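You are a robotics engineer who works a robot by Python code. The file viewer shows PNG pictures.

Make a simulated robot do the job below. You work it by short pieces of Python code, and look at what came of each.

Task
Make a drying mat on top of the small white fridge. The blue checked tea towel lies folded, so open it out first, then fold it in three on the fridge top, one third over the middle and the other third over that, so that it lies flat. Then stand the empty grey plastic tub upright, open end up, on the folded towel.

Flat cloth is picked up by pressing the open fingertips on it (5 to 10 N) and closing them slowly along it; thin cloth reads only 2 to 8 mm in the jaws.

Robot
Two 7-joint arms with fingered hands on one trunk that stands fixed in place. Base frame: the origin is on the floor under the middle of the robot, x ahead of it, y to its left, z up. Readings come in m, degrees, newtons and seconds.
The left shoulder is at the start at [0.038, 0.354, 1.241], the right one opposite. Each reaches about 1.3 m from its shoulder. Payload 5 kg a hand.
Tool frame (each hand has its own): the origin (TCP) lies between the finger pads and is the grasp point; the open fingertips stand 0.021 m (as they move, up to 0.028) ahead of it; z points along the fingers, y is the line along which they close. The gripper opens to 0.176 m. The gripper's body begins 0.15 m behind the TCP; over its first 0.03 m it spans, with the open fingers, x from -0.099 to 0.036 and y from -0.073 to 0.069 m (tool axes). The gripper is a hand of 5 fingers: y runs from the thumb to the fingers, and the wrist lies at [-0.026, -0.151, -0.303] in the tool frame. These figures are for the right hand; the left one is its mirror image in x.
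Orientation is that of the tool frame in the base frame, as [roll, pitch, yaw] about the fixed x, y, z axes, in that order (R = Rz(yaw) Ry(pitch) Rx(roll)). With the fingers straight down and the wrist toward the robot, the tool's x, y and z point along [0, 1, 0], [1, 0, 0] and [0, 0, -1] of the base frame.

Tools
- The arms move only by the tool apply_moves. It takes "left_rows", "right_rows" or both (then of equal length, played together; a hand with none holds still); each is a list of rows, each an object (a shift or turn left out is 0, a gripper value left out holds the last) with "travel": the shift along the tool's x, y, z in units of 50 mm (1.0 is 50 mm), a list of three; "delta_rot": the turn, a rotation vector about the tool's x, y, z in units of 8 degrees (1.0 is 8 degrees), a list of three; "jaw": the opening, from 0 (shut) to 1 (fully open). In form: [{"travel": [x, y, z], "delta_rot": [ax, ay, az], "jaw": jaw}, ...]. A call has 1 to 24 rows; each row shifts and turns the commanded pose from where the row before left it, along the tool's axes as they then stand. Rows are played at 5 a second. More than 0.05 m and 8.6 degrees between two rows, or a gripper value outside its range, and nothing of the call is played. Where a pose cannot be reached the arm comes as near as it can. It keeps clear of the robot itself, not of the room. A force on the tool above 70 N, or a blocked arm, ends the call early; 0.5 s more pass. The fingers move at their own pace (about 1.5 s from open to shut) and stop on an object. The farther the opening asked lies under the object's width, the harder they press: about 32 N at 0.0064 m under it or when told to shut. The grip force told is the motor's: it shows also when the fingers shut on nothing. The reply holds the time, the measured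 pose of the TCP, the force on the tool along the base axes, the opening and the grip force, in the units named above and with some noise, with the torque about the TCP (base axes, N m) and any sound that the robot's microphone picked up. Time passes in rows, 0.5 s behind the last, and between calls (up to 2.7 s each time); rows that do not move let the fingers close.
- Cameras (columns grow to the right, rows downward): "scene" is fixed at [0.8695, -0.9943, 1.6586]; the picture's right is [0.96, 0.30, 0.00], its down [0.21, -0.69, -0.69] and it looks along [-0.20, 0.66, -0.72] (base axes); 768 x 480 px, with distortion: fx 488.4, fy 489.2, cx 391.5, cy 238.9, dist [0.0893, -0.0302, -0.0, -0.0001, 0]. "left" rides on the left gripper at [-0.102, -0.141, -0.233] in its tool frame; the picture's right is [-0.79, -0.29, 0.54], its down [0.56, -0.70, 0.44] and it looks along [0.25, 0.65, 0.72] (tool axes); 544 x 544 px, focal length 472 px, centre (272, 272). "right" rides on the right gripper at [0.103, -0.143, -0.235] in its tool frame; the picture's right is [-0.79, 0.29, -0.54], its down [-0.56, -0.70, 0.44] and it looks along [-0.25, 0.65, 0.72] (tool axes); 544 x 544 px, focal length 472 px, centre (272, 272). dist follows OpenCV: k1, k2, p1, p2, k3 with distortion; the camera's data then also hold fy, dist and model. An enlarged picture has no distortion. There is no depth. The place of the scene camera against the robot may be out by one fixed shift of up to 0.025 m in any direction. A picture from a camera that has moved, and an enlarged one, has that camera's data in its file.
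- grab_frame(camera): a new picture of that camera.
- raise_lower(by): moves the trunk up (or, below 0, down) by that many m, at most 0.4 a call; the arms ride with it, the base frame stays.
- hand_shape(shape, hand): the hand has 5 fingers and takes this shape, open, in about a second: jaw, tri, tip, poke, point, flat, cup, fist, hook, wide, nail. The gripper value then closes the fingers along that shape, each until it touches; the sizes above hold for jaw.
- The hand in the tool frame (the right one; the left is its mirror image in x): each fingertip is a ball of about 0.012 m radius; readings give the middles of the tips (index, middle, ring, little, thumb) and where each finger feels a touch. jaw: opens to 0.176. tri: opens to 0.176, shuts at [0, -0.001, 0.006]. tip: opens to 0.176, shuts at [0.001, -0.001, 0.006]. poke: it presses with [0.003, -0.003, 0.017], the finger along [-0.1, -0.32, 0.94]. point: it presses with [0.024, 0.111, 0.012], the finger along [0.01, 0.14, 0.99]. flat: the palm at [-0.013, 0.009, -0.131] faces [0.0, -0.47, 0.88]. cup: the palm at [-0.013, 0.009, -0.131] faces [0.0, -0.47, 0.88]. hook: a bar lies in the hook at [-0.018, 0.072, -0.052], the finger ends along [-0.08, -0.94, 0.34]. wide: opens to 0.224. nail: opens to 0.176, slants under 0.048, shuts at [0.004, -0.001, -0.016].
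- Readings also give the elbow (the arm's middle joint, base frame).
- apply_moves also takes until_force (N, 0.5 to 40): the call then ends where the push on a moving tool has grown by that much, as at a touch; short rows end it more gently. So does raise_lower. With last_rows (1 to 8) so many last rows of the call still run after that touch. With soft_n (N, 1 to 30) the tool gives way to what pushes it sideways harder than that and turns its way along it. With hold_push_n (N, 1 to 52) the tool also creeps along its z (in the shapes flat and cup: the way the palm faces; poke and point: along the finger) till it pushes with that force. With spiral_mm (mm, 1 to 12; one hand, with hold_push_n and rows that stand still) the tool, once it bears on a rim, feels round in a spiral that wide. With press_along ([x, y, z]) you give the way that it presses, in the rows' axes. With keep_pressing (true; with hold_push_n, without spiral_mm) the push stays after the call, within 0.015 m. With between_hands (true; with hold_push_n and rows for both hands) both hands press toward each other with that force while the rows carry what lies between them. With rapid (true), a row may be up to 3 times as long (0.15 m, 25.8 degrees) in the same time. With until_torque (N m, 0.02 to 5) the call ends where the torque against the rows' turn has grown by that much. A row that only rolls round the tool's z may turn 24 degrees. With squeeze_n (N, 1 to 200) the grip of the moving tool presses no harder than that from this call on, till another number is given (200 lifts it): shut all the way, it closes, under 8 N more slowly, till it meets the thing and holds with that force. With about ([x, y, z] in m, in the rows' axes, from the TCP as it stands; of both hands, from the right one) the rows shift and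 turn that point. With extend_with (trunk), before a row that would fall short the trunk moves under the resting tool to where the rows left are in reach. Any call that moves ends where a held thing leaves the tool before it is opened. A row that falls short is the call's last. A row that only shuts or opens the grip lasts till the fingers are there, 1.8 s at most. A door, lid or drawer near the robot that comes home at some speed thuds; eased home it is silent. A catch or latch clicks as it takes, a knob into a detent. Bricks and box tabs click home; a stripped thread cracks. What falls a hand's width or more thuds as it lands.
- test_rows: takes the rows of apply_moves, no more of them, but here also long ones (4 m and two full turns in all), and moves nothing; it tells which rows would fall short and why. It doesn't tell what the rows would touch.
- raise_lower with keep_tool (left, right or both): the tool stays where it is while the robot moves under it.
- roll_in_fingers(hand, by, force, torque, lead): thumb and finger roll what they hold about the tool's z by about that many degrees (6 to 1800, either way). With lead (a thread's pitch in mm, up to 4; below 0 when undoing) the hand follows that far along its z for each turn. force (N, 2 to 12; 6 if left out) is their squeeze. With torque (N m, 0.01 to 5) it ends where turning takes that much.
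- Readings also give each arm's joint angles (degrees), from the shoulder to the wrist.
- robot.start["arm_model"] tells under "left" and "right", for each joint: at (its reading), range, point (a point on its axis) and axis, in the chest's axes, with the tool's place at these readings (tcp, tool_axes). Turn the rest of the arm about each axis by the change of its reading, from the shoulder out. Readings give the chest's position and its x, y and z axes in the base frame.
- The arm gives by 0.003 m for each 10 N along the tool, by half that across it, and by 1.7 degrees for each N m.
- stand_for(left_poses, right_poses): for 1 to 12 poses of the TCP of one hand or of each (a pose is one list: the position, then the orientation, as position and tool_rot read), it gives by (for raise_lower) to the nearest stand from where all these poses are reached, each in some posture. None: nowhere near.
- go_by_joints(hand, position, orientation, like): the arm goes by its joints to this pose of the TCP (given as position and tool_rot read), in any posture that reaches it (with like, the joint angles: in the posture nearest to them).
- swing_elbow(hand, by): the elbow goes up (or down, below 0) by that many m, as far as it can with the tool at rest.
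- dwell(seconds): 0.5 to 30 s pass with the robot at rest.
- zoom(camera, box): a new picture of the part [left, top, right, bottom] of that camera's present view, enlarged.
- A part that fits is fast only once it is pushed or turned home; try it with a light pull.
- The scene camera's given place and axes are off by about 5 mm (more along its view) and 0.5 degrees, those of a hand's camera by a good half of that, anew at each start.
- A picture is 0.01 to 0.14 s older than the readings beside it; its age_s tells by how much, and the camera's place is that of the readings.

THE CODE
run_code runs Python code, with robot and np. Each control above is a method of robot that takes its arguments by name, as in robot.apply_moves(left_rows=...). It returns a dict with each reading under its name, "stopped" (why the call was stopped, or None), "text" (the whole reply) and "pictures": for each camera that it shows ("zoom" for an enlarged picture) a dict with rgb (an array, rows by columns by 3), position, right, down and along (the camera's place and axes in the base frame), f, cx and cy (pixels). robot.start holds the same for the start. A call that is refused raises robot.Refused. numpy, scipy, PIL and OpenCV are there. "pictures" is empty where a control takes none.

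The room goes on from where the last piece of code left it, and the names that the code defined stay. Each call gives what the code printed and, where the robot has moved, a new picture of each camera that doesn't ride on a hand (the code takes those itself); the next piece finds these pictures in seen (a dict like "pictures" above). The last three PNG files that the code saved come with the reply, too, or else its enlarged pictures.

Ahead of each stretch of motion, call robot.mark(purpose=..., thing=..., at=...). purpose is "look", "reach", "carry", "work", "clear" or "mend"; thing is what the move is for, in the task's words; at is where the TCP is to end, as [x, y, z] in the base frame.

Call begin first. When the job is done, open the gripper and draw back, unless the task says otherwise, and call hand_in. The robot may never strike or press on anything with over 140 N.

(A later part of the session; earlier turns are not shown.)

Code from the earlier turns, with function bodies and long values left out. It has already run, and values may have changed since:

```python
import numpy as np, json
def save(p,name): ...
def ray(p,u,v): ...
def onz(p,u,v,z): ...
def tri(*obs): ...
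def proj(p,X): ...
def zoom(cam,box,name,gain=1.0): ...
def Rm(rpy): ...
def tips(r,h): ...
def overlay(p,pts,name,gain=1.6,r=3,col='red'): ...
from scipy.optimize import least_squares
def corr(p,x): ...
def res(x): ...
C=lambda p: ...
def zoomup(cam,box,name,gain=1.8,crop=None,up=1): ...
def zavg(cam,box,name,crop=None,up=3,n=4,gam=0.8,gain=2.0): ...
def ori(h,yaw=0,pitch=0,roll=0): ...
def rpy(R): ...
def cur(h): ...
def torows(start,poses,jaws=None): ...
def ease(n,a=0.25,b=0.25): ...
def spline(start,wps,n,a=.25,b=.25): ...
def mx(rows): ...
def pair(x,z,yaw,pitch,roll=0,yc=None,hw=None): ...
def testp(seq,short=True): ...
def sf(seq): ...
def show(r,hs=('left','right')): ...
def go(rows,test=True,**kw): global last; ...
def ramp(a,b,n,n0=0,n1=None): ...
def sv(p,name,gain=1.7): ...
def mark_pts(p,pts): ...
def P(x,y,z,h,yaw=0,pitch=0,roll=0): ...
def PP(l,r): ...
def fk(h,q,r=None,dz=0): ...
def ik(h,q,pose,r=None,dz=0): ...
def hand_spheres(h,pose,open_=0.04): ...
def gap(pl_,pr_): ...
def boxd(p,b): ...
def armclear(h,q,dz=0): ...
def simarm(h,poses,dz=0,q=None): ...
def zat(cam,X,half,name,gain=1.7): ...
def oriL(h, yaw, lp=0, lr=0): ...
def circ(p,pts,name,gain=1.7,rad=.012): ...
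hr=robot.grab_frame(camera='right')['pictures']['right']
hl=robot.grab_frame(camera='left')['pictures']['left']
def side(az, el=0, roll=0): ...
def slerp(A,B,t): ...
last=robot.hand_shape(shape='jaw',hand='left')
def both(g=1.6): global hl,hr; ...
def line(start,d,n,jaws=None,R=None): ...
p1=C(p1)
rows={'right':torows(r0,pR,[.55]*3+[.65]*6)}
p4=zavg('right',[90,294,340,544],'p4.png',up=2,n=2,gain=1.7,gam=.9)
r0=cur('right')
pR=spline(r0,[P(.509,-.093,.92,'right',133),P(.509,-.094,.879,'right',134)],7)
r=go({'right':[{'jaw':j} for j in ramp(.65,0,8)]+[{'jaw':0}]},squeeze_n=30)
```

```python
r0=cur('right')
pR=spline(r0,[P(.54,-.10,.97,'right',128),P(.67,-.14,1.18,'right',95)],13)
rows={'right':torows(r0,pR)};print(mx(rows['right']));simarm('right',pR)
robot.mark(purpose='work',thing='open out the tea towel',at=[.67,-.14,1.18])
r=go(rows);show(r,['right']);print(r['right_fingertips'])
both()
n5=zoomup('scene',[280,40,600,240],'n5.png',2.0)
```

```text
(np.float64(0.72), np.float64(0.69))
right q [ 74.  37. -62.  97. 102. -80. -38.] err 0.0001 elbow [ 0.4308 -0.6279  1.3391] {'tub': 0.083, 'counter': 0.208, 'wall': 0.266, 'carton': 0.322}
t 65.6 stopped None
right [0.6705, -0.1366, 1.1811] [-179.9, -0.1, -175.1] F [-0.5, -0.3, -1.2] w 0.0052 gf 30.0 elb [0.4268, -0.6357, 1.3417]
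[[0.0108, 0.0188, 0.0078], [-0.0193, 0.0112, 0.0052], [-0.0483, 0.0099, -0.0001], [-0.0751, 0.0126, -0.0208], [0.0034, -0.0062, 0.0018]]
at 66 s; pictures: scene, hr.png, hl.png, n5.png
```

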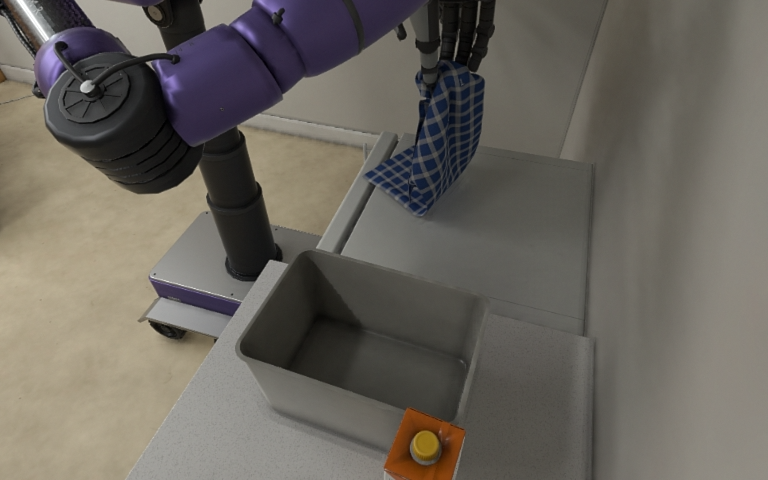

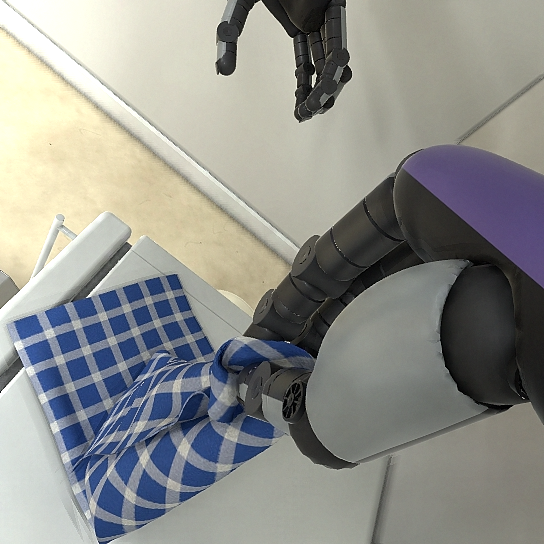

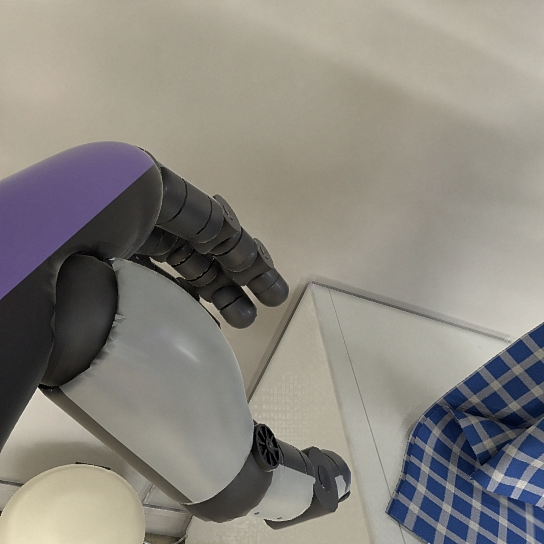

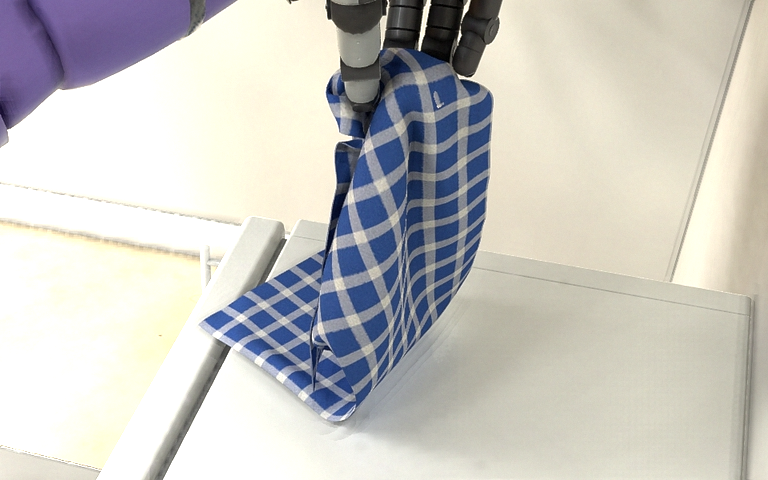

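```python
l0=cur('left');r0=cur('right');print(last['left_joint angles'])
n=10
pL=spline(l0,[(np.array([.60,.26,1.10]),side(70,-5))],n)
pR=spline(r0,[(np.array([.70,-.13,1.39]),oriL('right',85,10))],n)
print(min(gap(a,b) for a,b in zip(pL,pR)));simarm('left',pL);simarm('right',pR)
rows={'left':torows(l0,pL),'right':torows(r0,pR)};print(mx(rows['left']),mx(rows['right']))
robot.mark(purpose='work',thing='open out the tea towel',at=[.70,-.13,1.39])
r=go(rows);show(r);print(r['right_fingertips'],r['left_joint angles'])
both()
n5=zoomup('scene',[260,0,644,240],'n5.png',2.0)
```

```text
[-42.9, 73.6, 4.3, 137.6, -34.1, -17.1, 153.3]
0.41883642177609615
left q [-16.  55. -15. 127. -29.  -5. 159.] err 0.0001 elbow [-0.0237  0.7556  1.1464] {'tub': 0.766, 'counter': 0.711, 'wall': 0.381, 'carton': 1.019}
right q [ 84.  36. -54.  92. 108. -81. -27.] err 0.0 elbow [ 0.4459 -0.623   1.4162] {'tub': 0.205, 'counter': 0.348, 'wall': 0.242, 'carton': 0.329}
(np.float64(0.27), np.float64(0.44)) (np.float64(0.56), np.float64(0.23))
t 68.7 stopped None
left [0.6002, 0.2583, 1.1001] [177.0, 84.8, 106.6] F [-0.3, -0.6, 0.3] w 0.1052 gf 0.0 elb [-0.0455, 0.7502, 1.1437]
right [0.6979, -0.13, 1.3893] [170.1, 0.3, 174.8] F [-0.5, 0.6, -0.4] w 0.0052 gf 30.1 elb [0.4351, -0.6331, 1.4197]
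[[0.0108, 0.0188, 0.0078], [-0.0193, 0.0112, 0.0052], [-0.0483, 0.0099, -0.0001], [-0.0751, 0.0126, -0.0208], [0.0034, -0.0062, 0.0018]] [-18.4, 53.3, -12.5, 128.2, -22.4, -3.9, 150.9]
at 70 s; pictures: scene, hr.png, hl.png, n5.png
```

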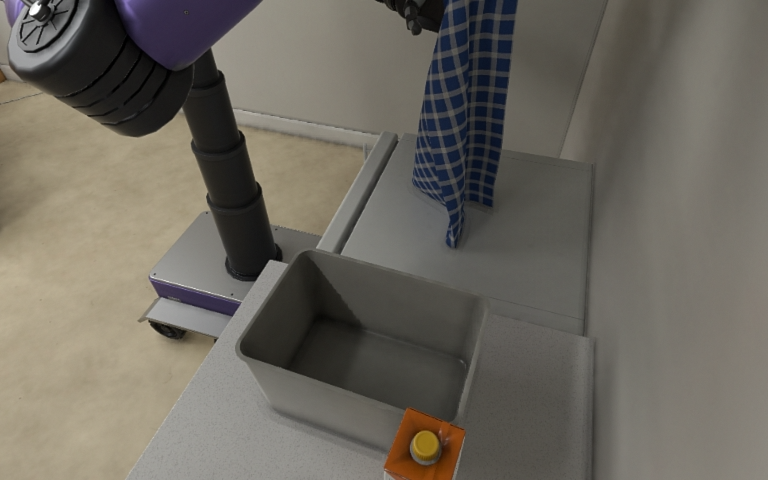

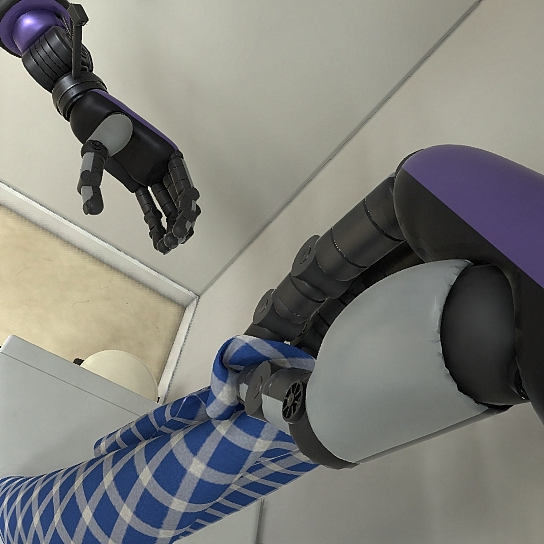

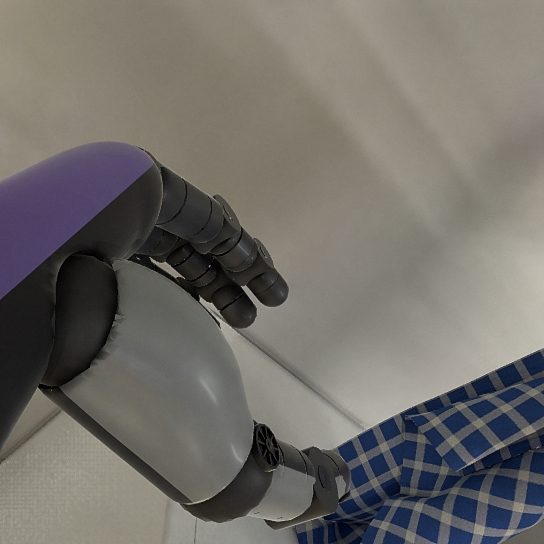

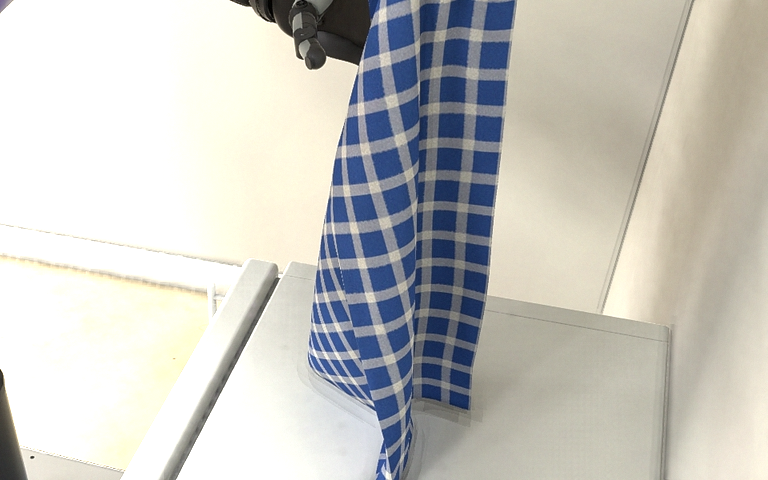

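```python
q1=zavg('left',[340,340,544,544],'q1.png',up=2,n=2,gain=1.8,gam=.9)
q2=zavg('right',[70,330,270,530],'q2.png',up=2,n=2,gain=1.7,gam=.9)
print(hl['position'],hl['right'],hl['down'],hl['along'],hr['position'])
```

```text
[0.3918 0.4212 1.2218] [-0.0702 -0.6711  0.738 ] [-0.5273 -0.603  -0.5986] [ 0.8468 -0.4312 -0.3115] [ 0.58   -0.3021  1.5959]
at 73 s; pictures: q1.png, q2.png
```

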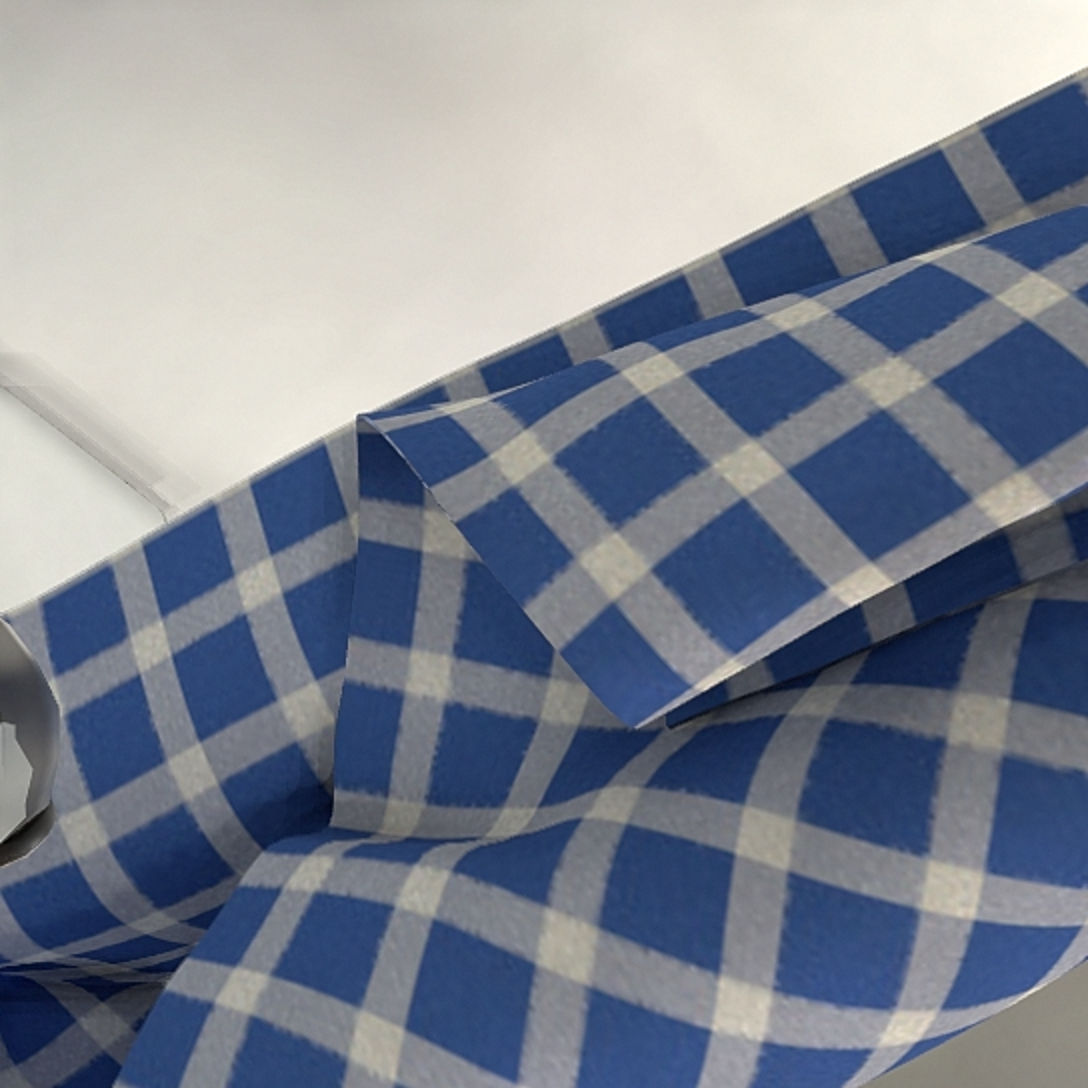

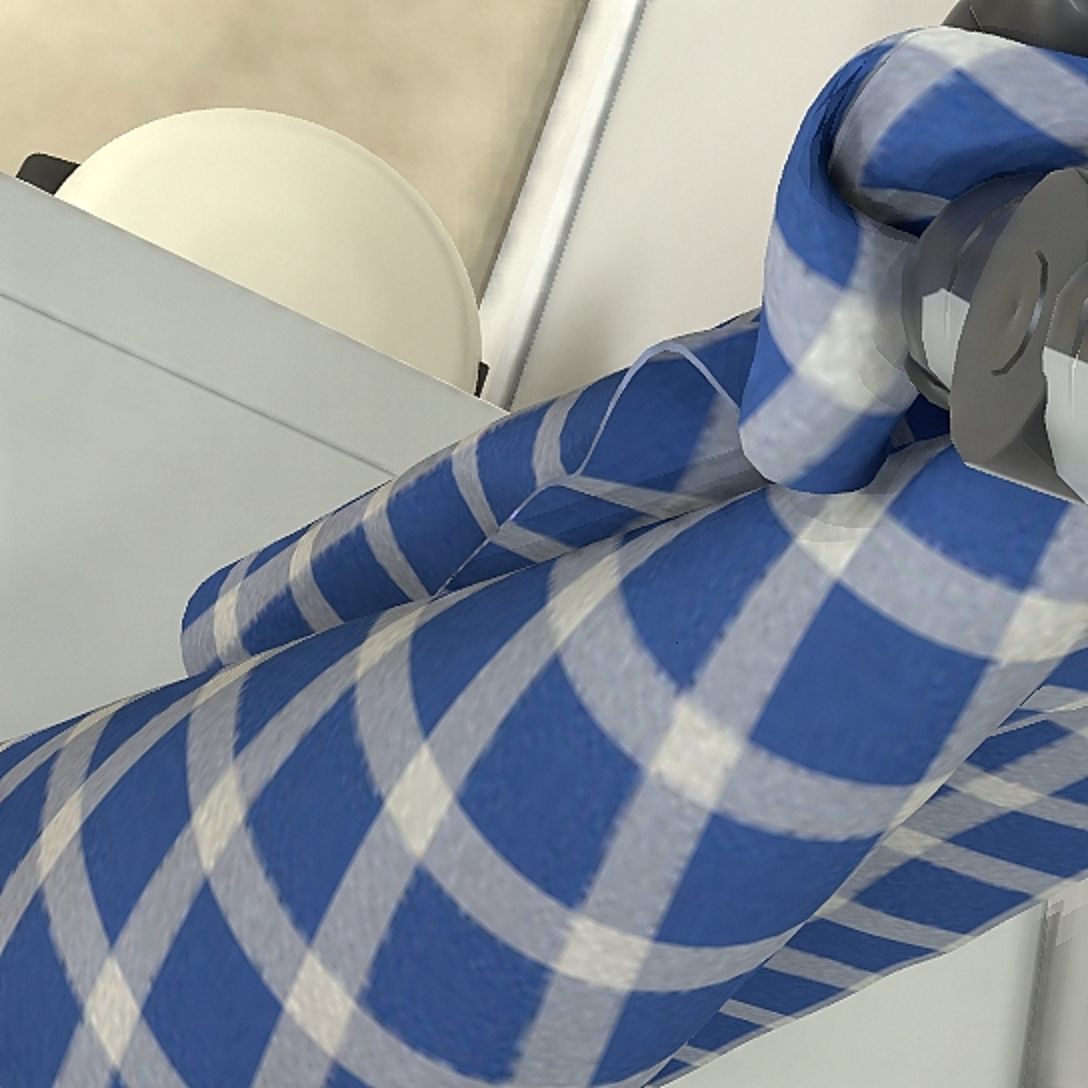

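```python
def grid3d(p,G,d0=.6,sc=2,per=.0345,extra=None):
    keys=list(G);rs=[ray(p,G[k][0]/sc,G[k][1]/sc) for k in keys]
    def pts(d): return {k:o+v*t for k,(o,v),t in zip(keys,rs,d)}
    def f(d):
        X=pts(d);r=[]
        for (i,j) in keys:
            for (a,b) in((1,0),(0,1),(1,1),(1,-1)):
                if (i+a,j+b) in X: r.append((np.linalg.norm(X[i,j]-X[i+a,j+b])-per*np.hypot(a,b))/(.001 if b==0 else .002))
            if (i+1,j) in X and (i+2,j) in X: r+=list((X[i,j]-2*X[i+1,j]+X[i+2,j])/.004)
            if (i+1,j) in X: r+=list((X[i,j]-X[i+1,j])[:2]/.02)
        return r
    best=[]
    for s in range(8):
        rng=np.random.default_rng(s);so=least_squares(f,d0+rng.normal(0,.02,len(keys)));best.append((round(so.cost,1),so.x))
    best.sort(key=lambda t:t[0]);print([b[0] for b in best]);return pts(best[0][1])
G={(0,0):(720,680),(0,1):(615,565),(0,2):(525,455),(1,0):(860,590),(1,1):(745,465),(1,2):(652,368),(2,0):(1005,500),(2,1):(893,378),(2,2):(800,312),(3,1):(1030,295),(3,2):(945,250)}
X=grid3d(q1,G)
for k,v in X.items(): print(k,v,np.round(proj(q2,v)*2))
for uv in[(185,625),(228,620),(303,562),(383,503),(435,598),(580,475),(665,345)]:
    o,d=ray(q2,uv[0]/2,uv[1]/2)
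    print(uv,[ (np.round(onz(q2,uv[0]/2,uv[1]/2,z),3).tolist(),np.round(proj(q1,onz(q2,uv[0]/2,uv[1]/2,z))*2).tolist()) for z in(1.05,1.1,1.15,1.2)])
```

```text
[np.float64(8.1), np.float64(8.1), np.float64(14.4), np.float64(22.1), np.float64(22.1), np.float64(22.1), np.float64(22.1), np.float64(22.1)]
(0, 0) [ 0.6891 -0.0612  1.1015] [223. 541.]
(0, 1) [ 0.7228 -0.0632  1.0918] [352. 633.]
(0, 2) [ 0.7564 -0.0632  1.0841] [481. 706.]
(1, 0) [ 0.6975 -0.0706  1.1322] [307. 546.]
(1, 1) [ 0.7314 -0.0681  1.1247] [453. 616.]
(1, 2) [ 0.7653 -0.0714  1.1164] [579. 711.]
(2, 0) [ 0.705  -0.0793  1.1641] [399. 543.]
(2, 1) [ 0.7377 -0.0763  1.1589] [549. 608.]
(2, 2) [ 0.7693 -0.0857  1.1483] [656. 738.]
(3, 1) [ 0.7451 -0.0855  1.1904] [653. 612.]
(3, 2) [ 0.7744 -0.0991  1.1804] [748. 765.]
(185, 625) [([0.7, -0.056, 1.05], [468.0, 741.0]), ([0.689, -0.079, 1.1], [756.0, 721.0]), ([0.678, -0.101, 1.15], [1062.0, 701.0]), ([0.667, -0.124, 1.2], [1387.0, 679.0])]
(228, 620) [([0.708, -0.052, 1.05], [443.0, 697.0]), ([0.696, -0.074, 1.1], [730.0, 680.0]), ([0.685, -0.097, 1.15], [1035.0, 663.0]), ([0.673, -0.12, 1.2], [1360.0, 644.0])]
(303, 562) [([0.719, -0.033, 1.05], [379.0, 615.0]), ([0.706, -0.058, 1.1], [670.0, 603.0]), ([0.693, -0.083, 1.15], [979.0, 591.0]), ([0.681, -0.107, 1.2], [1308.0, 579.0])]
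(383, 503) [([0.731, -0.013, 1.05], [308.0, 522.0]), ([0.717, -0.04, 1.1], [602.0, 517.0]), ([0.704, -0.066, 1.15], [915.0, 511.0]), ([0.69, -0.093, 1.2], [1248.0, 505.0])]
(435, 598) [([0.75, -0.029, 1.05], [322.0, 483.0]), ([0.735, -0.054, 1.1], [604.0, 480.0]), ([0.719, -0.079, 1.15], [905.0, 477.0]), ([0.703, -0.104, 1.2], [1229.0, 474.0])]
(580, 475) [([0.775, 0.014, 1.05], [182.0, 304.0]), ([0.757, -0.015, 1.1], [471.0, 312.0]), ([0.739, -0.044, 1.15], [780.0, 321.0]), ([0.721, -0.073, 1.2], [1112.0, 330.0])]
(665, 345) [([0.787, 0.056, 1.05], [54.0, 167.0]), ([0.768, 0.023, 1.1], [356.0, 184.0]), ([0.749, -0.01, 1.15], [677.0, 202.0]), ([0.73, -0.042, 1.2], [1022.0, 221.0])]
at 73 s; pictures: none, as the robot has not moved
```

```python
G2={(0,0):(615,803),(0,1):(575,948),(1,-1):(810,705),(1,0):(765,838),(1,1):(740,1010),(2,-1):(980,733),(2,0):(955,890),(2,1):(905,1030),(-1,1):(425,888)}
X2=grid3d(q1,G2,.66)
for k,v in X2.items(): print(k,v,np.round(proj(q2,v)*2))
G3={(0,0):(442,533),(0,1):(430,675),(0,2):(408,815),(1,1):(560,695),(1,2):(510,820)}
X3=grid3d(q1,G3,.68)
for k,v in X3.items(): print(k,v)
q3=zoomup('right',[0,330,300,544],'q3.png',1.7)
sc=C(robot.grab_frame(camera='scene')['pictures']['scene'])
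q4=C(zoomup('scene',[300,40,620,260],'q4.png',2.0));overlay(q4,list(X.values())+list(X2.values()),'q4.png',2.0)
for uv in[(437,45),(425,100),(415,165),(414,183)]:
    o,d=ray(sc,*uv);print(uv,[np.round(o+d*(y-o[1])/d[1],3).tolist() for y in(-.1,-.15,-.2)])
```

```text
[np.float64(21.5), np.float64(21.5), np.float64(21.5), np.float64(21.5), np.float64(22.2), np.float64(22.2), np.float64(27.1), np.float64(29.0)]
(0, 0) [ 0.7181 -0.1302  1.0504] [ 126. 1020.]
(0, 1) [ 0.6901 -0.123   1.0315] [-27. 957.]
(1, -1) [ 0.7253 -0.144   1.0966] [ 225. 1051.]
(1, 0) [ 0.6984 -0.1338  1.0768] [ 70. 970.]
(1, 1) [ 0.6757 -0.1457  1.0526] [-119. 1029.]
(2, -1) [ 0.706  -0.1493  1.1251] [ 173. 1006.]
(2, 0) [ 0.6786 -0.1464  1.1049] [-12. 963.]
(2, 1) [ 0.6694 -0.1685  1.0769] [-174. 1123.]
(-1, 1) [ 0.703  -0.0995  1.0127] [ 52. 886.]
[np.float64(1.2), np.float64(1.2), np.float64(1.2), np.float64(1.2), np.float64(2.8), np.float64(2.8), np.float64(2.8), np.float64(2.8)]
(0, 0) [ 0.8061 -0.139   1.034 ]
(0, 1) [ 0.779  -0.1475  1.0139]
(0, 2) [ 0.7508 -0.1494  0.9948]
(1, 1) [ 0.7593 -0.1498  1.0424]
(1, 2) [ 0.7321 -0.1402  1.0222]
(437, 45) [[0.667, -0.1, 1.225], [0.678, -0.15, 1.249], [0.689, -0.2, 1.272]]
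(425, 100) [[0.648, -0.1, 1.108], [0.66, -0.15, 1.138], [0.672, -0.2, 1.168]]
(415, 165) [[0.631, -0.1, 0.935], [0.644, -0.15, 0.975], [0.657, -0.2, 1.015]]
(414, 183) [[0.63, -0.1, 0.88], [0.643, -0.15, 0.923], [0.655, -0.2, 0.966]]
at 73 s; pictures: q3.png, q4.png
```

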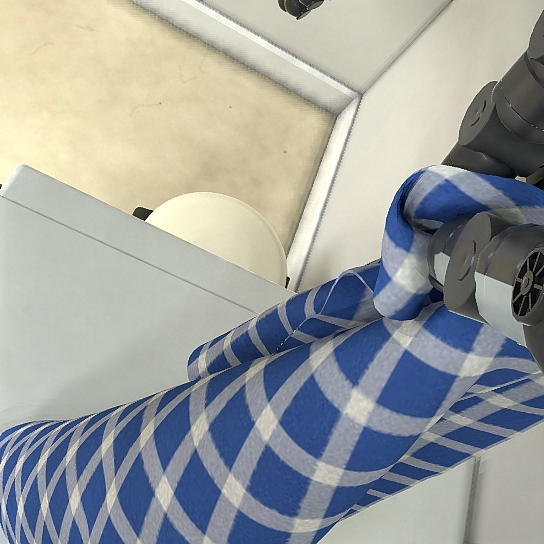

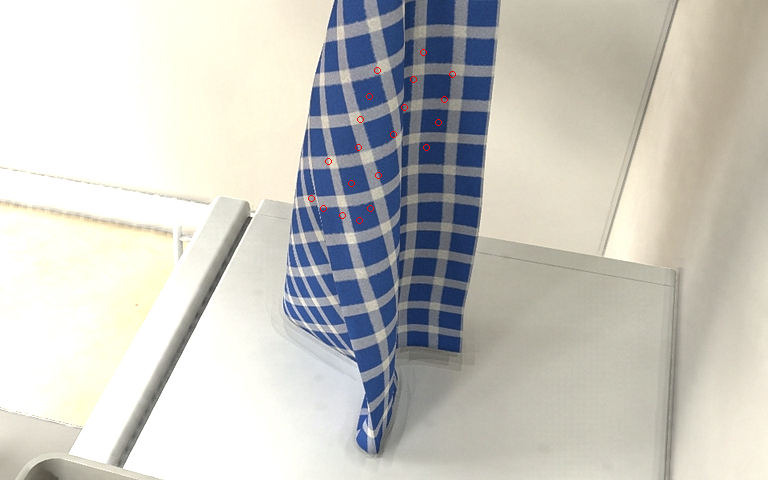

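```python
l0=cur('left')
n=14
pL=spline(l0,[(np.array([.565,.06,1.115]),side(45,-8)),(np.array([.62,-.072,1.115]),side(25,-8))],n)
print(min(gap(a,cur('right')) for a in pL));simarm('left',pL)
rows={'left':torows(l0,pL,ramp(.6,.42,n))};print(mx(rows['left']))
print(robot.test_rows(left_rows=rows['left']+line(pL[-1],[.1,0,0],1))['text'])
robot.mark(purpose='reach',thing='hanging corner of the tea towel',at=[.713,-.072,1.108])
r=go(rows);show(r);print(r['left_joint angles']);print(tips(last,'left'))
both()
q5=zavg('left',[230,270,504,544],'q5.png',up=2,n=1,gain=1.7,gam=.9)
```

```text
0.25491078044714843
left q [-10. -14. -49. 113. -85. -60. 142.] err 0.0 elbow [-0.0431  0.2076  0.9712] {'tub': 0.405, 'counter': 0.381, 'wall': 0.383, 'carton': 0.662}
(np.float64(0.67), np.float64(0.58))
every row is in reach
left fingertips at the last pose, as now bent (base frame): [[0.755, -0.016, 1.125], [0.752, -0.014, 1.095], [0.742, -0.009, 1.068], [0.721, 0.005, 1.045], [0.697, -0.134, 1.115]]
t 76.5 stopped None
left [0.6203, -0.0711, 1.1164] [-176.8, 82.1, 158.6] F [-0.4, 0.2, 0.4] w 0.0741 gf 0.0 elb [0.0477, 0.278, 0.9458]
right [0.6981, -0.1302, 1.3892] [170.1, 0.3, 174.8] F [0.3, 0.0, -1.4] w 0.0052 gf 30.1 elb [0.4352, -0.6344, 1.42]
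[1.3, -5.1, -59.5, 113.9, -77.7, -76.5, 144.4]
[[ 0.6478 -0.0302  1.1247]
 [ 0.6447 -0.027   1.0964]
 [ 0.6358 -0.0222  1.0678]
 [ 0.6136 -0.0089  1.0457]
 [ 0.6045 -0.1186  1.1156]]
at 77 s; pictures: scene, hr.png, hl.png, q5.png
```

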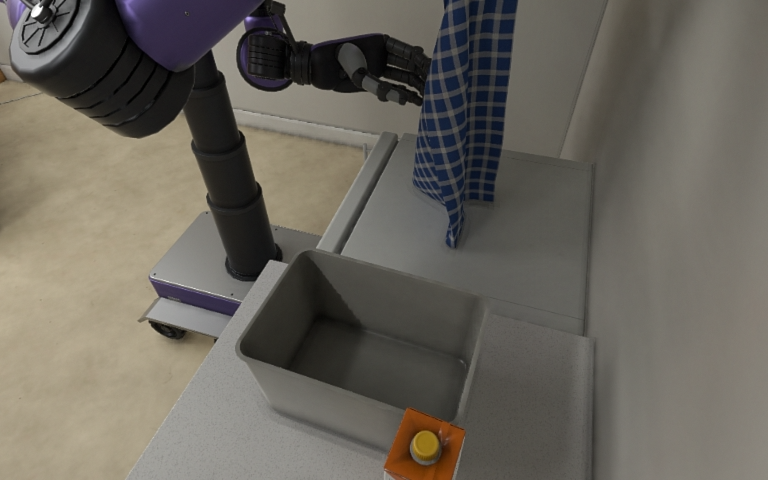

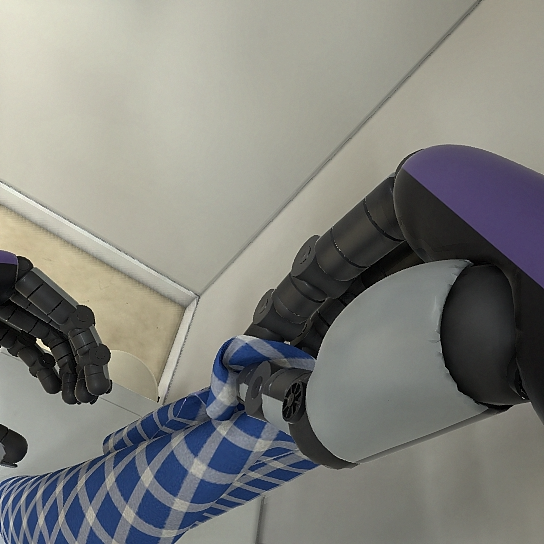

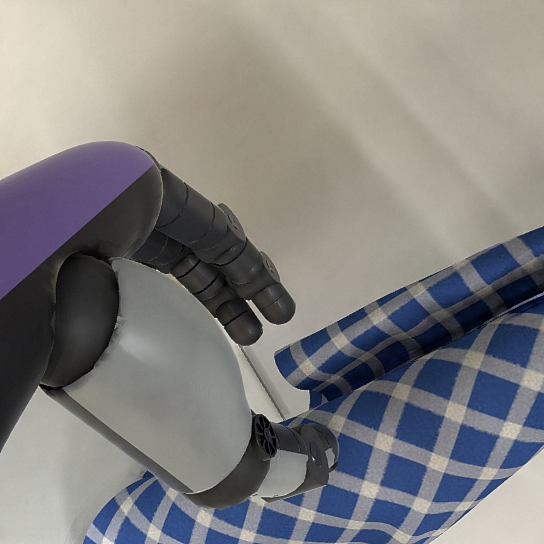

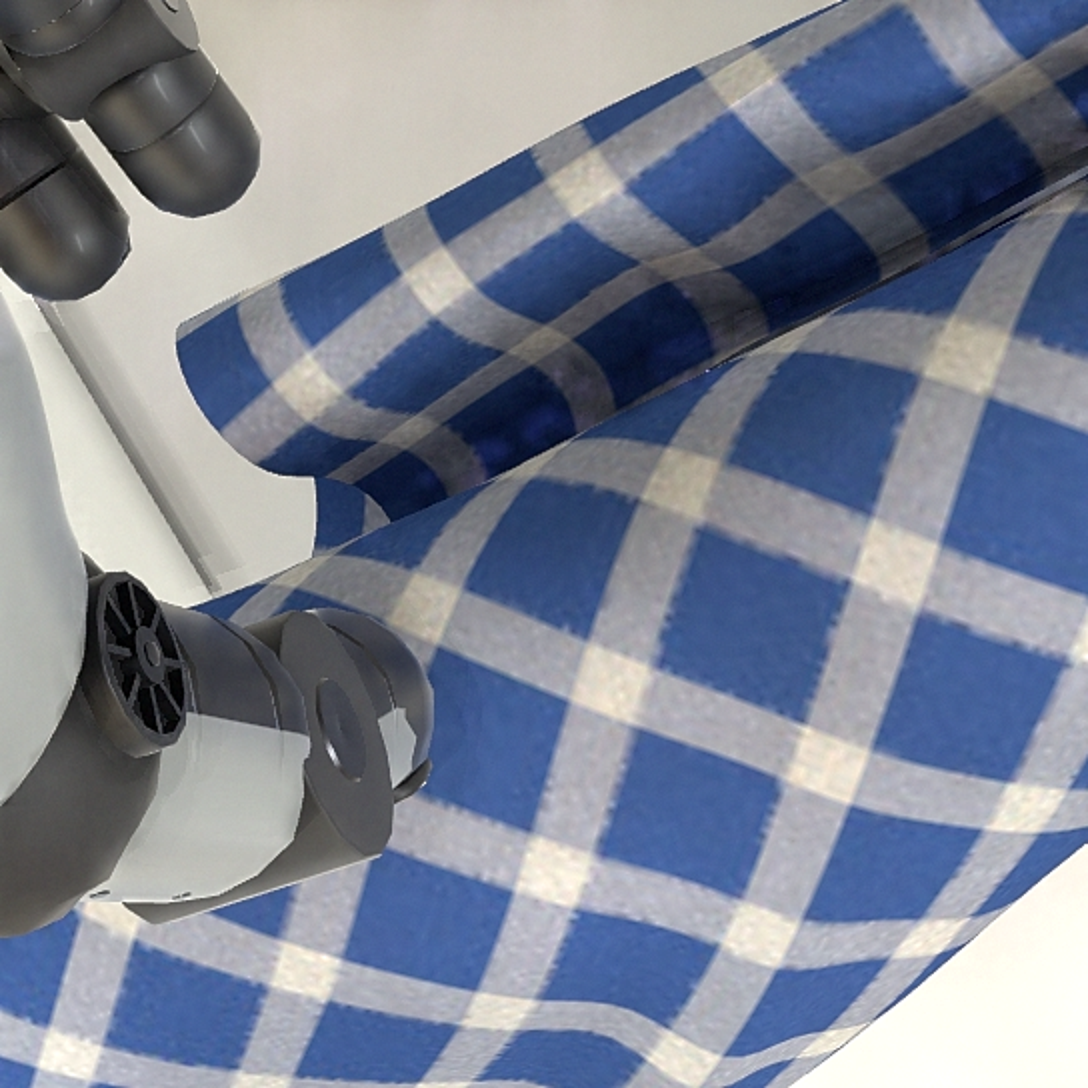

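```python
q6=zavg('right',[70,350,230,510],'q6.png',up=2,n=2,gain=1.8,gam=.85)
q7=zavg('left',[300,260,480,440],'q7.png',up=2,n=3,gain=2.2,gam=.7)
for a,b in [((305,385),(720,680)),((440,283),(860,590)),((585,182),(1005,500))]:
    print(tri((q5,a[0]/2,a[1]/2),(q1,b[0]/2,b[1]/2)))
G={(0,0):(305,385),(1,0):(440,283),(2,0):(585,182),(3,0):(740,75),(0,1):(415,432),(1,1):(545,345),(2,1):(680,265),(3,1):(840,180),(4,1):(1010,80)}
for k,v in grid3d(q5,G,.29).items(): print(k,v)
G={(0,0):(425,600),(1,0):(612,680),(2,0):(828,765),(1,-1):(682,483),(2,-1):(893,565),(2,-2):(965,355),(1,1):(555,872),(2,1):(760,930),(3,0):(1025,810)}
for k,v in grid3d(q5,G,.26).items(): print(k,v)
```

```text
(array([ 0.6946, -0.0701,  1.0993]), [0.0, 0.0])
(array([ 0.6967, -0.0694,  1.1325]), [0.0, 0.0])
(array([ 0.6991, -0.0698,  1.1653]), [0.0001, 0.0001])
[np.float64(2.8), np.float64(2.8), np.float64(2.8), np.float64(2.8), np.float64(2.8), np.float64(28.5), np.float64(28.5), np.float64(28.5)]
(0, 0) [ 0.7085 -0.0685  1.0929]
(1, 0) [ 0.7092 -0.0679  1.1281]
(2, 0) [ 0.7088 -0.0687  1.1629]
(3, 0) [ 0.7084 -0.0697  1.1972]
(0, 1) [ 0.7391 -0.0861  1.0943]
(1, 1) [ 0.7386 -0.0868  1.1288]
(2, 1) [ 0.7355 -0.0891  1.1617]
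(3, 1) [ 0.7338 -0.0931  1.1961]
(4, 1) [ 0.7326 -0.0956  1.2307]
[np.float64(11.8), np.float64(11.8), np.float64(11.8), np.float64(11.8), np.float64(11.8), np.float64(27.3), np.float64(28.3), np.float64(28.3)]
(0, 0) [ 0.6754 -0.1139  1.1052]
(1, 0) [ 0.6796 -0.1406  1.1241]
(2, 0) [ 0.6877 -0.1691  1.144 ]
(1, -1) [ 0.685  -0.1209  1.1521]
(2, -1) [ 0.6863 -0.1483  1.1725]
(2, -2) [ 0.6918 -0.128   1.2008]
(1, 1) [ 0.6801 -0.1616  1.096 ]
(2, 1) [ 0.6934 -0.1868  1.1158]
(3, 0) [ 0.7045 -0.1921  1.1618]
at 77 s; pictures: q6.png, q7.png
```

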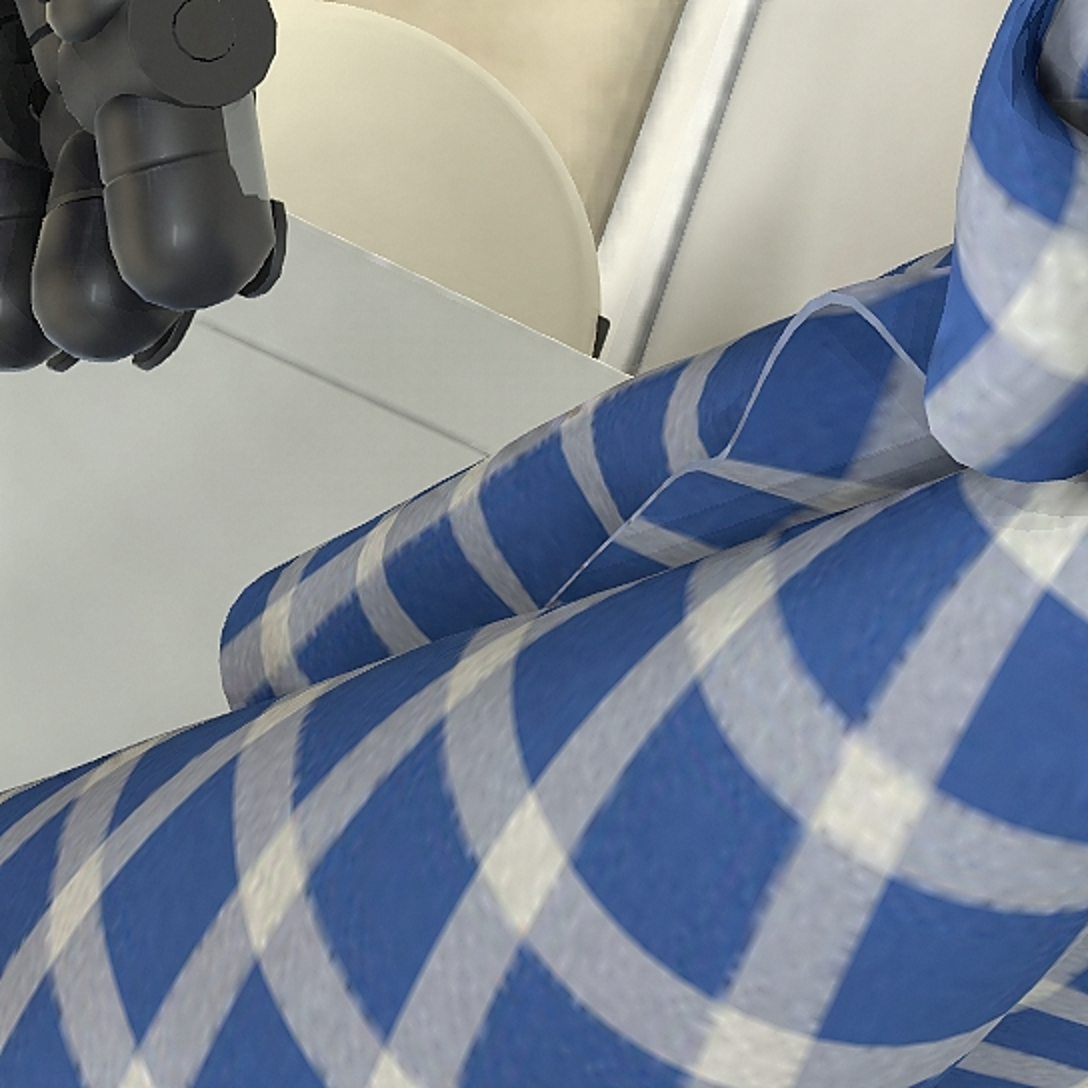

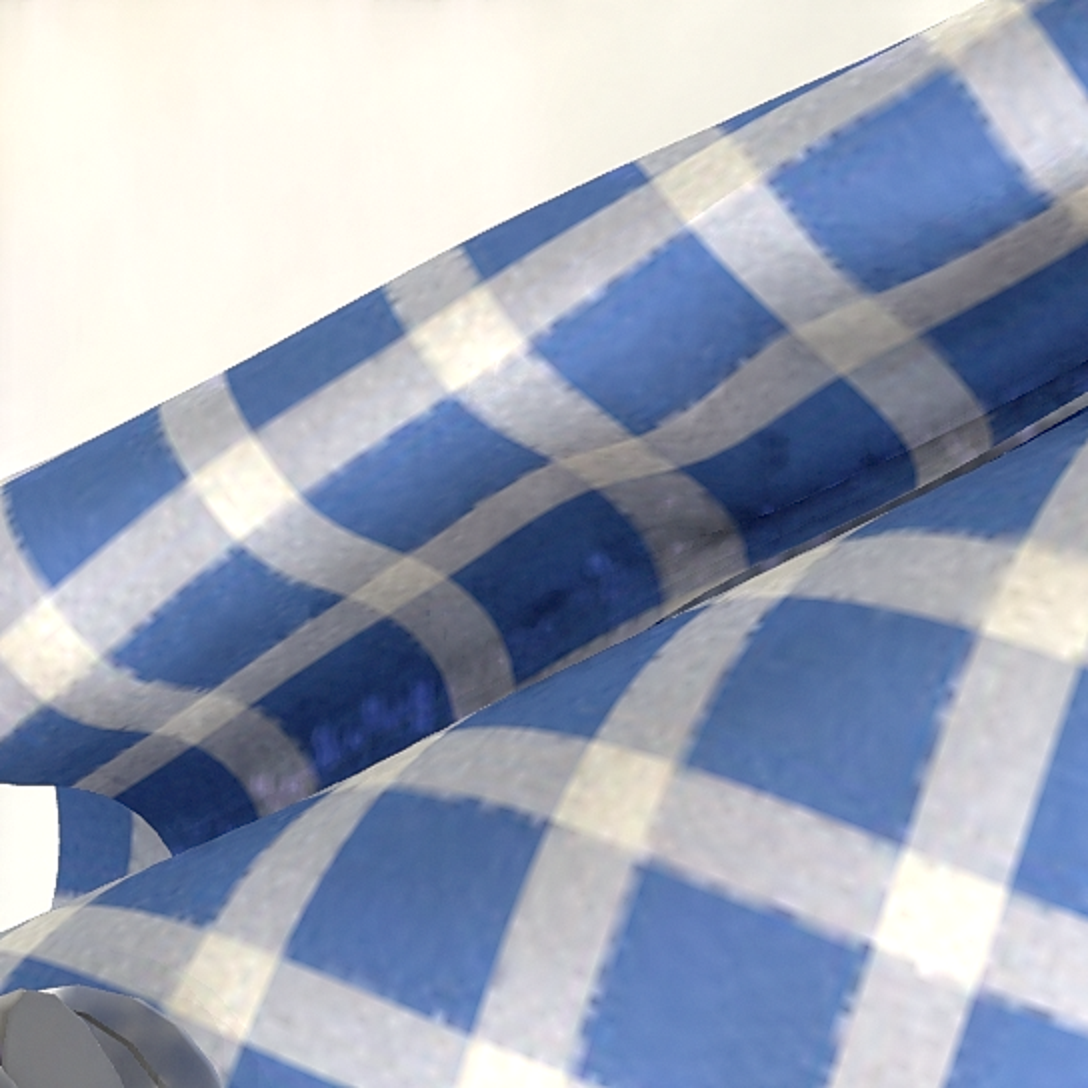

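```python
o,d1=ray(q7,520/2,685/2);o,d2=ray(q7,1088/2,405/2);nn=np.cross(d1,d2)
for uv in[(825,295),(720,460),(690,470),(625,530),(550,605)]:
    o2,d=ray(q6,uv[0]/2,uv[1]/2);print(uv,o2+d*((o-o2)@nn)/(d@nn))
for uv in[(280,625),(373,560),(465,495),(575,420),(700,370),(420,640),(520,605),(615,520),(690,445)]:
    o2,d=ray(q6,uv[0]/2,uv[1]/2);print('tube',uv,[np.round(o2+d*(z-o2[2])/d[2],3).tolist() for z in(1.1,1.133,1.166,1.2,1.233)])
q8=zavg('scene',[400,140,544,255],'q8.png',up=1,n=2,gain=2.0,gam=.9);q8=C(q8)
q9=zavg('left',[40,424,200,544],'q9.png',up=1,n=1,gain=2.0,gam=.9)
```

```text
(825, 295) [ 0.6784 -0.128   1.3337]
(720, 460) [ 0.6888 -0.1229  1.2892]
(690, 470) [ 0.6878 -0.1221  1.2835]
(625, 530) [ 0.6903 -0.1194  1.2611]
(550, 605) [ 0.6941 -0.1159  1.2309]
tube (280, 625) [[0.695, -0.07, 1.1], [0.687, -0.085, 1.133], [0.679, -0.101, 1.166], [0.671, -0.117, 1.2], [0.664, -0.132, 1.233]]
tube (373, 560) [[0.705, -0.055, 1.1], [0.696, -0.071, 1.133], [0.688, -0.087, 1.166], [0.68, -0.104, 1.2], [0.671, -0.121, 1.233]]
tube (465, 495) [[0.715, -0.038, 1.1], [0.706, -0.056, 1.133], [0.697, -0.073, 1.166], [0.688, -0.091, 1.2], [0.679, -0.109, 1.233]]
tube (575, 420) [[0.729, -0.018, 1.1], [0.719, -0.037, 1.133], [0.709, -0.055, 1.166], [0.699, -0.075, 1.2], [0.689, -0.094, 1.233]]
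tube (700, 370) [[0.748, 0.001, 1.1], [0.737, -0.019, 1.133], [0.725, -0.039, 1.166], [0.714, -0.06, 1.2], [0.703, -0.08, 1.233]]
tube (420, 640) [[0.717, -0.063, 1.1], [0.707, -0.079, 1.133], [0.698, -0.095, 1.166], [0.689, -0.111, 1.2], [0.68, -0.127, 1.233]]
tube (520, 605) [[0.73, -0.052, 1.1], [0.72, -0.068, 1.133], [0.71, -0.085, 1.166], [0.7, -0.102, 1.2], [0.69, -0.118, 1.233]]
tube (615, 520) [[0.741, -0.031, 1.1], [0.731, -0.049, 1.133], [0.72, -0.067, 1.166], [0.709, -0.086, 1.2], [0.698, -0.104, 1.233]]
tube (690, 445) [[0.75, -0.013, 1.1], [0.739, -0.032, 1.133], [0.727, -0.051, 1.166], [0.716, -0.071, 1.2], [0.704, -0.09, 1.233]]
at 77 s; pictures: q8.png, q9.png
```

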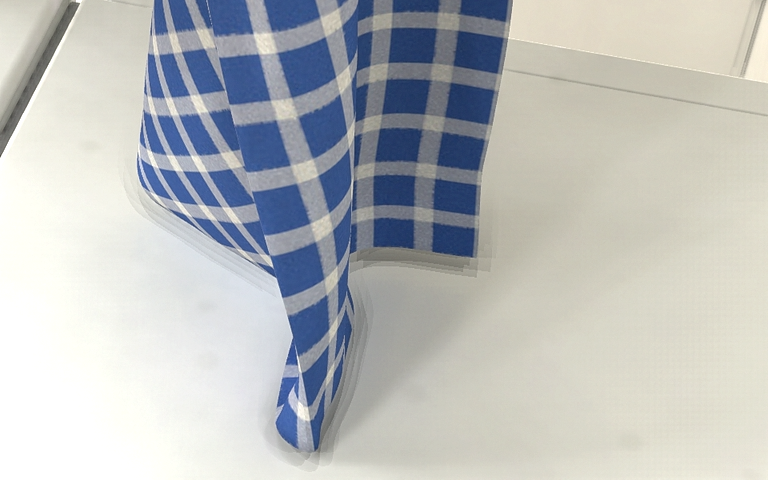

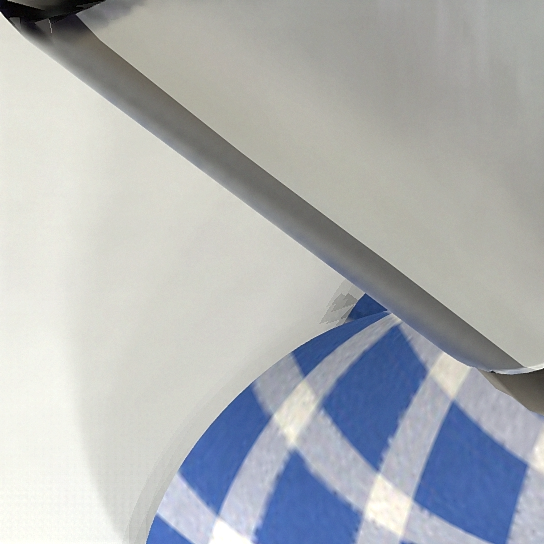

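```python
print('P1',onz(q8,474,257,.862),onz(q8,352,250,.862))
G={(0,0):(425,218),(0,1):(367,215),(1,0):(430,172),(1,1):(370,170),(2,0):(434,124),(2,1):(372,122),(3,0):(438,73),(3,1):(374,72)}
print([onz(q8,*G[k],.88+.0345*k[0]) for k in G])
l0=cur('left');r0=cur('right')
for yaw,pit,z in((160,0,1.52),(160,15,1.52),(175,15,1.52),(175,25,1.52),(145,10,1.52)):
    print(yaw,pit,z)
    pp=spline(r0,[P(.60,-.05,z,'right',yaw,pit)],14);simarm('right',pp)
    print(robot.test_rows(right_rows=torows(r0,pp))['text'].split('\n')[0])
for az,el in((75,25),(90,25),(105,25),(90,40),(60,35)):
    RU=side(az,el,180);print(az,el,'index dir',-RU[:,0])
    pp=spline(l0,[([.56,.05,1.11],side(40,-5,20)),([.6,.2,1.08],side(az-15,5,100)),([.62,.14,1.04],RU)],23);simarm('left',pp)
    print(robot.test_rows(left_rows=torows(l0,pp))['text'].split('\n')[0])
```

```text
P1 [ 0.8244 -0.0921  0.862 ] [ 0.7563 -0.1061  0.862 ]
[array([ 0.7932, -0.0876,  0.88  ]), array([ 0.761 , -0.0944,  0.88  ]), array([ 0.792 , -0.0888,  0.9145]), array([ 0.7596, -0.0966,  0.9145]), array([ 0.7902, -0.0902,  0.949 ]), array([ 0.7575, -0.0981,  0.949 ]), array([ 0.7883, -0.0911,  0.9835]), array([ 0.7554, -0.0998,  0.9835])]
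160 0 1.52
right q [ 117.   10.  -88.   61.  150. -114.  -91.] err 0.0 elbow [ 0.4689 -0.4082  1.6658] {'tub': 0.273, 'counter': 0.426, 'wall': 0.211, 'carton': 0.357}
every row is in reach
160 15 1.52
right q [ 109.   13.  -67.   74.  127. -114.  -82.] err 0.0002 elbow [ 0.4888 -0.4306  1.613 ] {'tub': 0.274, 'counter': 0.426, 'wall': 0.246, 'carton': 0.358}
every row is in reach
175 15 1.52
right q [ 120.   11.  -84.   70.  138. -114. -102.] err 0.0 elbow [ 0.4571 -0.4132  1.6866] {'tub': 0.274, 'counter': 0.426, 'wall': 0.241, 'carton': 0.358}
every row is in reach
175 25 1.52
right q [ 115.   13.  -74.   79.  125. -114.  -95.] err 0.0002 elbow [ 0.4706 -0.4285  1.6564] {'tub': 0.274, 'counter': 0.427, 'wall': 0.247, 'carton': 0.358}
every row is in reach
145 10 1.52
right q [ 101.   12.  -55.   75.  121. -114.  -65.] err 0.0001 elbow [ 0.5064 -0.4306  1.5547] {'tub': 0.274, 'counter': 0.426, 'wall': 0.246, 'carton': 0.358}
every row is in reach
75 25 index dir [ 0.1094 -0.4082 -0.9063]
left q [  76.   31. -136.   67. -148. -100.  110.] err 0.0002 elbow [0.4466 0.5871 1.3048] {'tub': 0.417, 'counter': 0.39, 'wall': 0.283, 'carton': 0.673}
every row is in reach
90 25 index dir [-0.     -0.4226 -0.9063]
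left q [  69.   25. -122.   49. -163. -114.  124.] err 0.0 elbow [0.4496 0.537  1.2493] {'tub': 0.417, 'counter': 0.39, 'wall': 0.204, 'carton': 0.673}
left hand would fall short: row 8, 9, 10, 11, 12, 13, 14, 15 (row 8: joint 7 at its end (1 is at the shoulder); short by 0.015 m and 7.0 degrees; another posture of the arm reaches the last pose; with extend_with the robot looks for a place from which the rows are in reach)
105 25 index dir [-0.1094 -0.4082 -0.9063]
left q [  79.   27.  -96.   56. -160. -114.  171.] err 0.04 elbow [0.4766 0.5465 1.3434] {'tub': 0.418, 'counter': 0.391, 'wall': 0.096, 'carton': 0.674}
left hand would fall short: row 7, 8, 9, 10, 11, 12, 13, 14, 15, 16, 17, 18, 19, 20, 21, 22, 23 (row 7: joint 7 at its end (1 is at the shoulder); short by 0.005 m and 4.0 degrees; the last pose is in reach with the trunk moved by -0.25 m; with extend_with the robot looks for a place from which the rows are in reach)
90 40 index dir [-0.     -0.6428 -0.766 ]
left q [  66.   25. -120.   57. -159. -114.  114.] err 0.04 elbow [0.4422 0.5372 1.2337] {'tub': 0.417, 'counter': 0.391, 'wall': 0.255, 'carton': 0.673}
left hand would fall short: row 8, 9, 10, 11, 12, 13, 14, 15, 16, 19, 20, 21, 22, 23 (row 8: joint 7 at its end (1 is at the shoulder); short by 0.022 m and 11.0 degrees; the last pose is in reach with the trunk moved by -0.1 m; with extend_with the robot looks for a place from which the rows are in reach)
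60 35 index dir [ 0.2868 -0.4967 -0.8192]
left q [  52.   41.  -98.   73. -163.  -87.  110.] err 0.0 elbow [0.3375 0.6528 1.1888] {'tub': 0.417, 'counter': 0.39, 'wall': 0.325, 'carton': 0.673}
every row is in reach
at 77 s; pictures: scene
```

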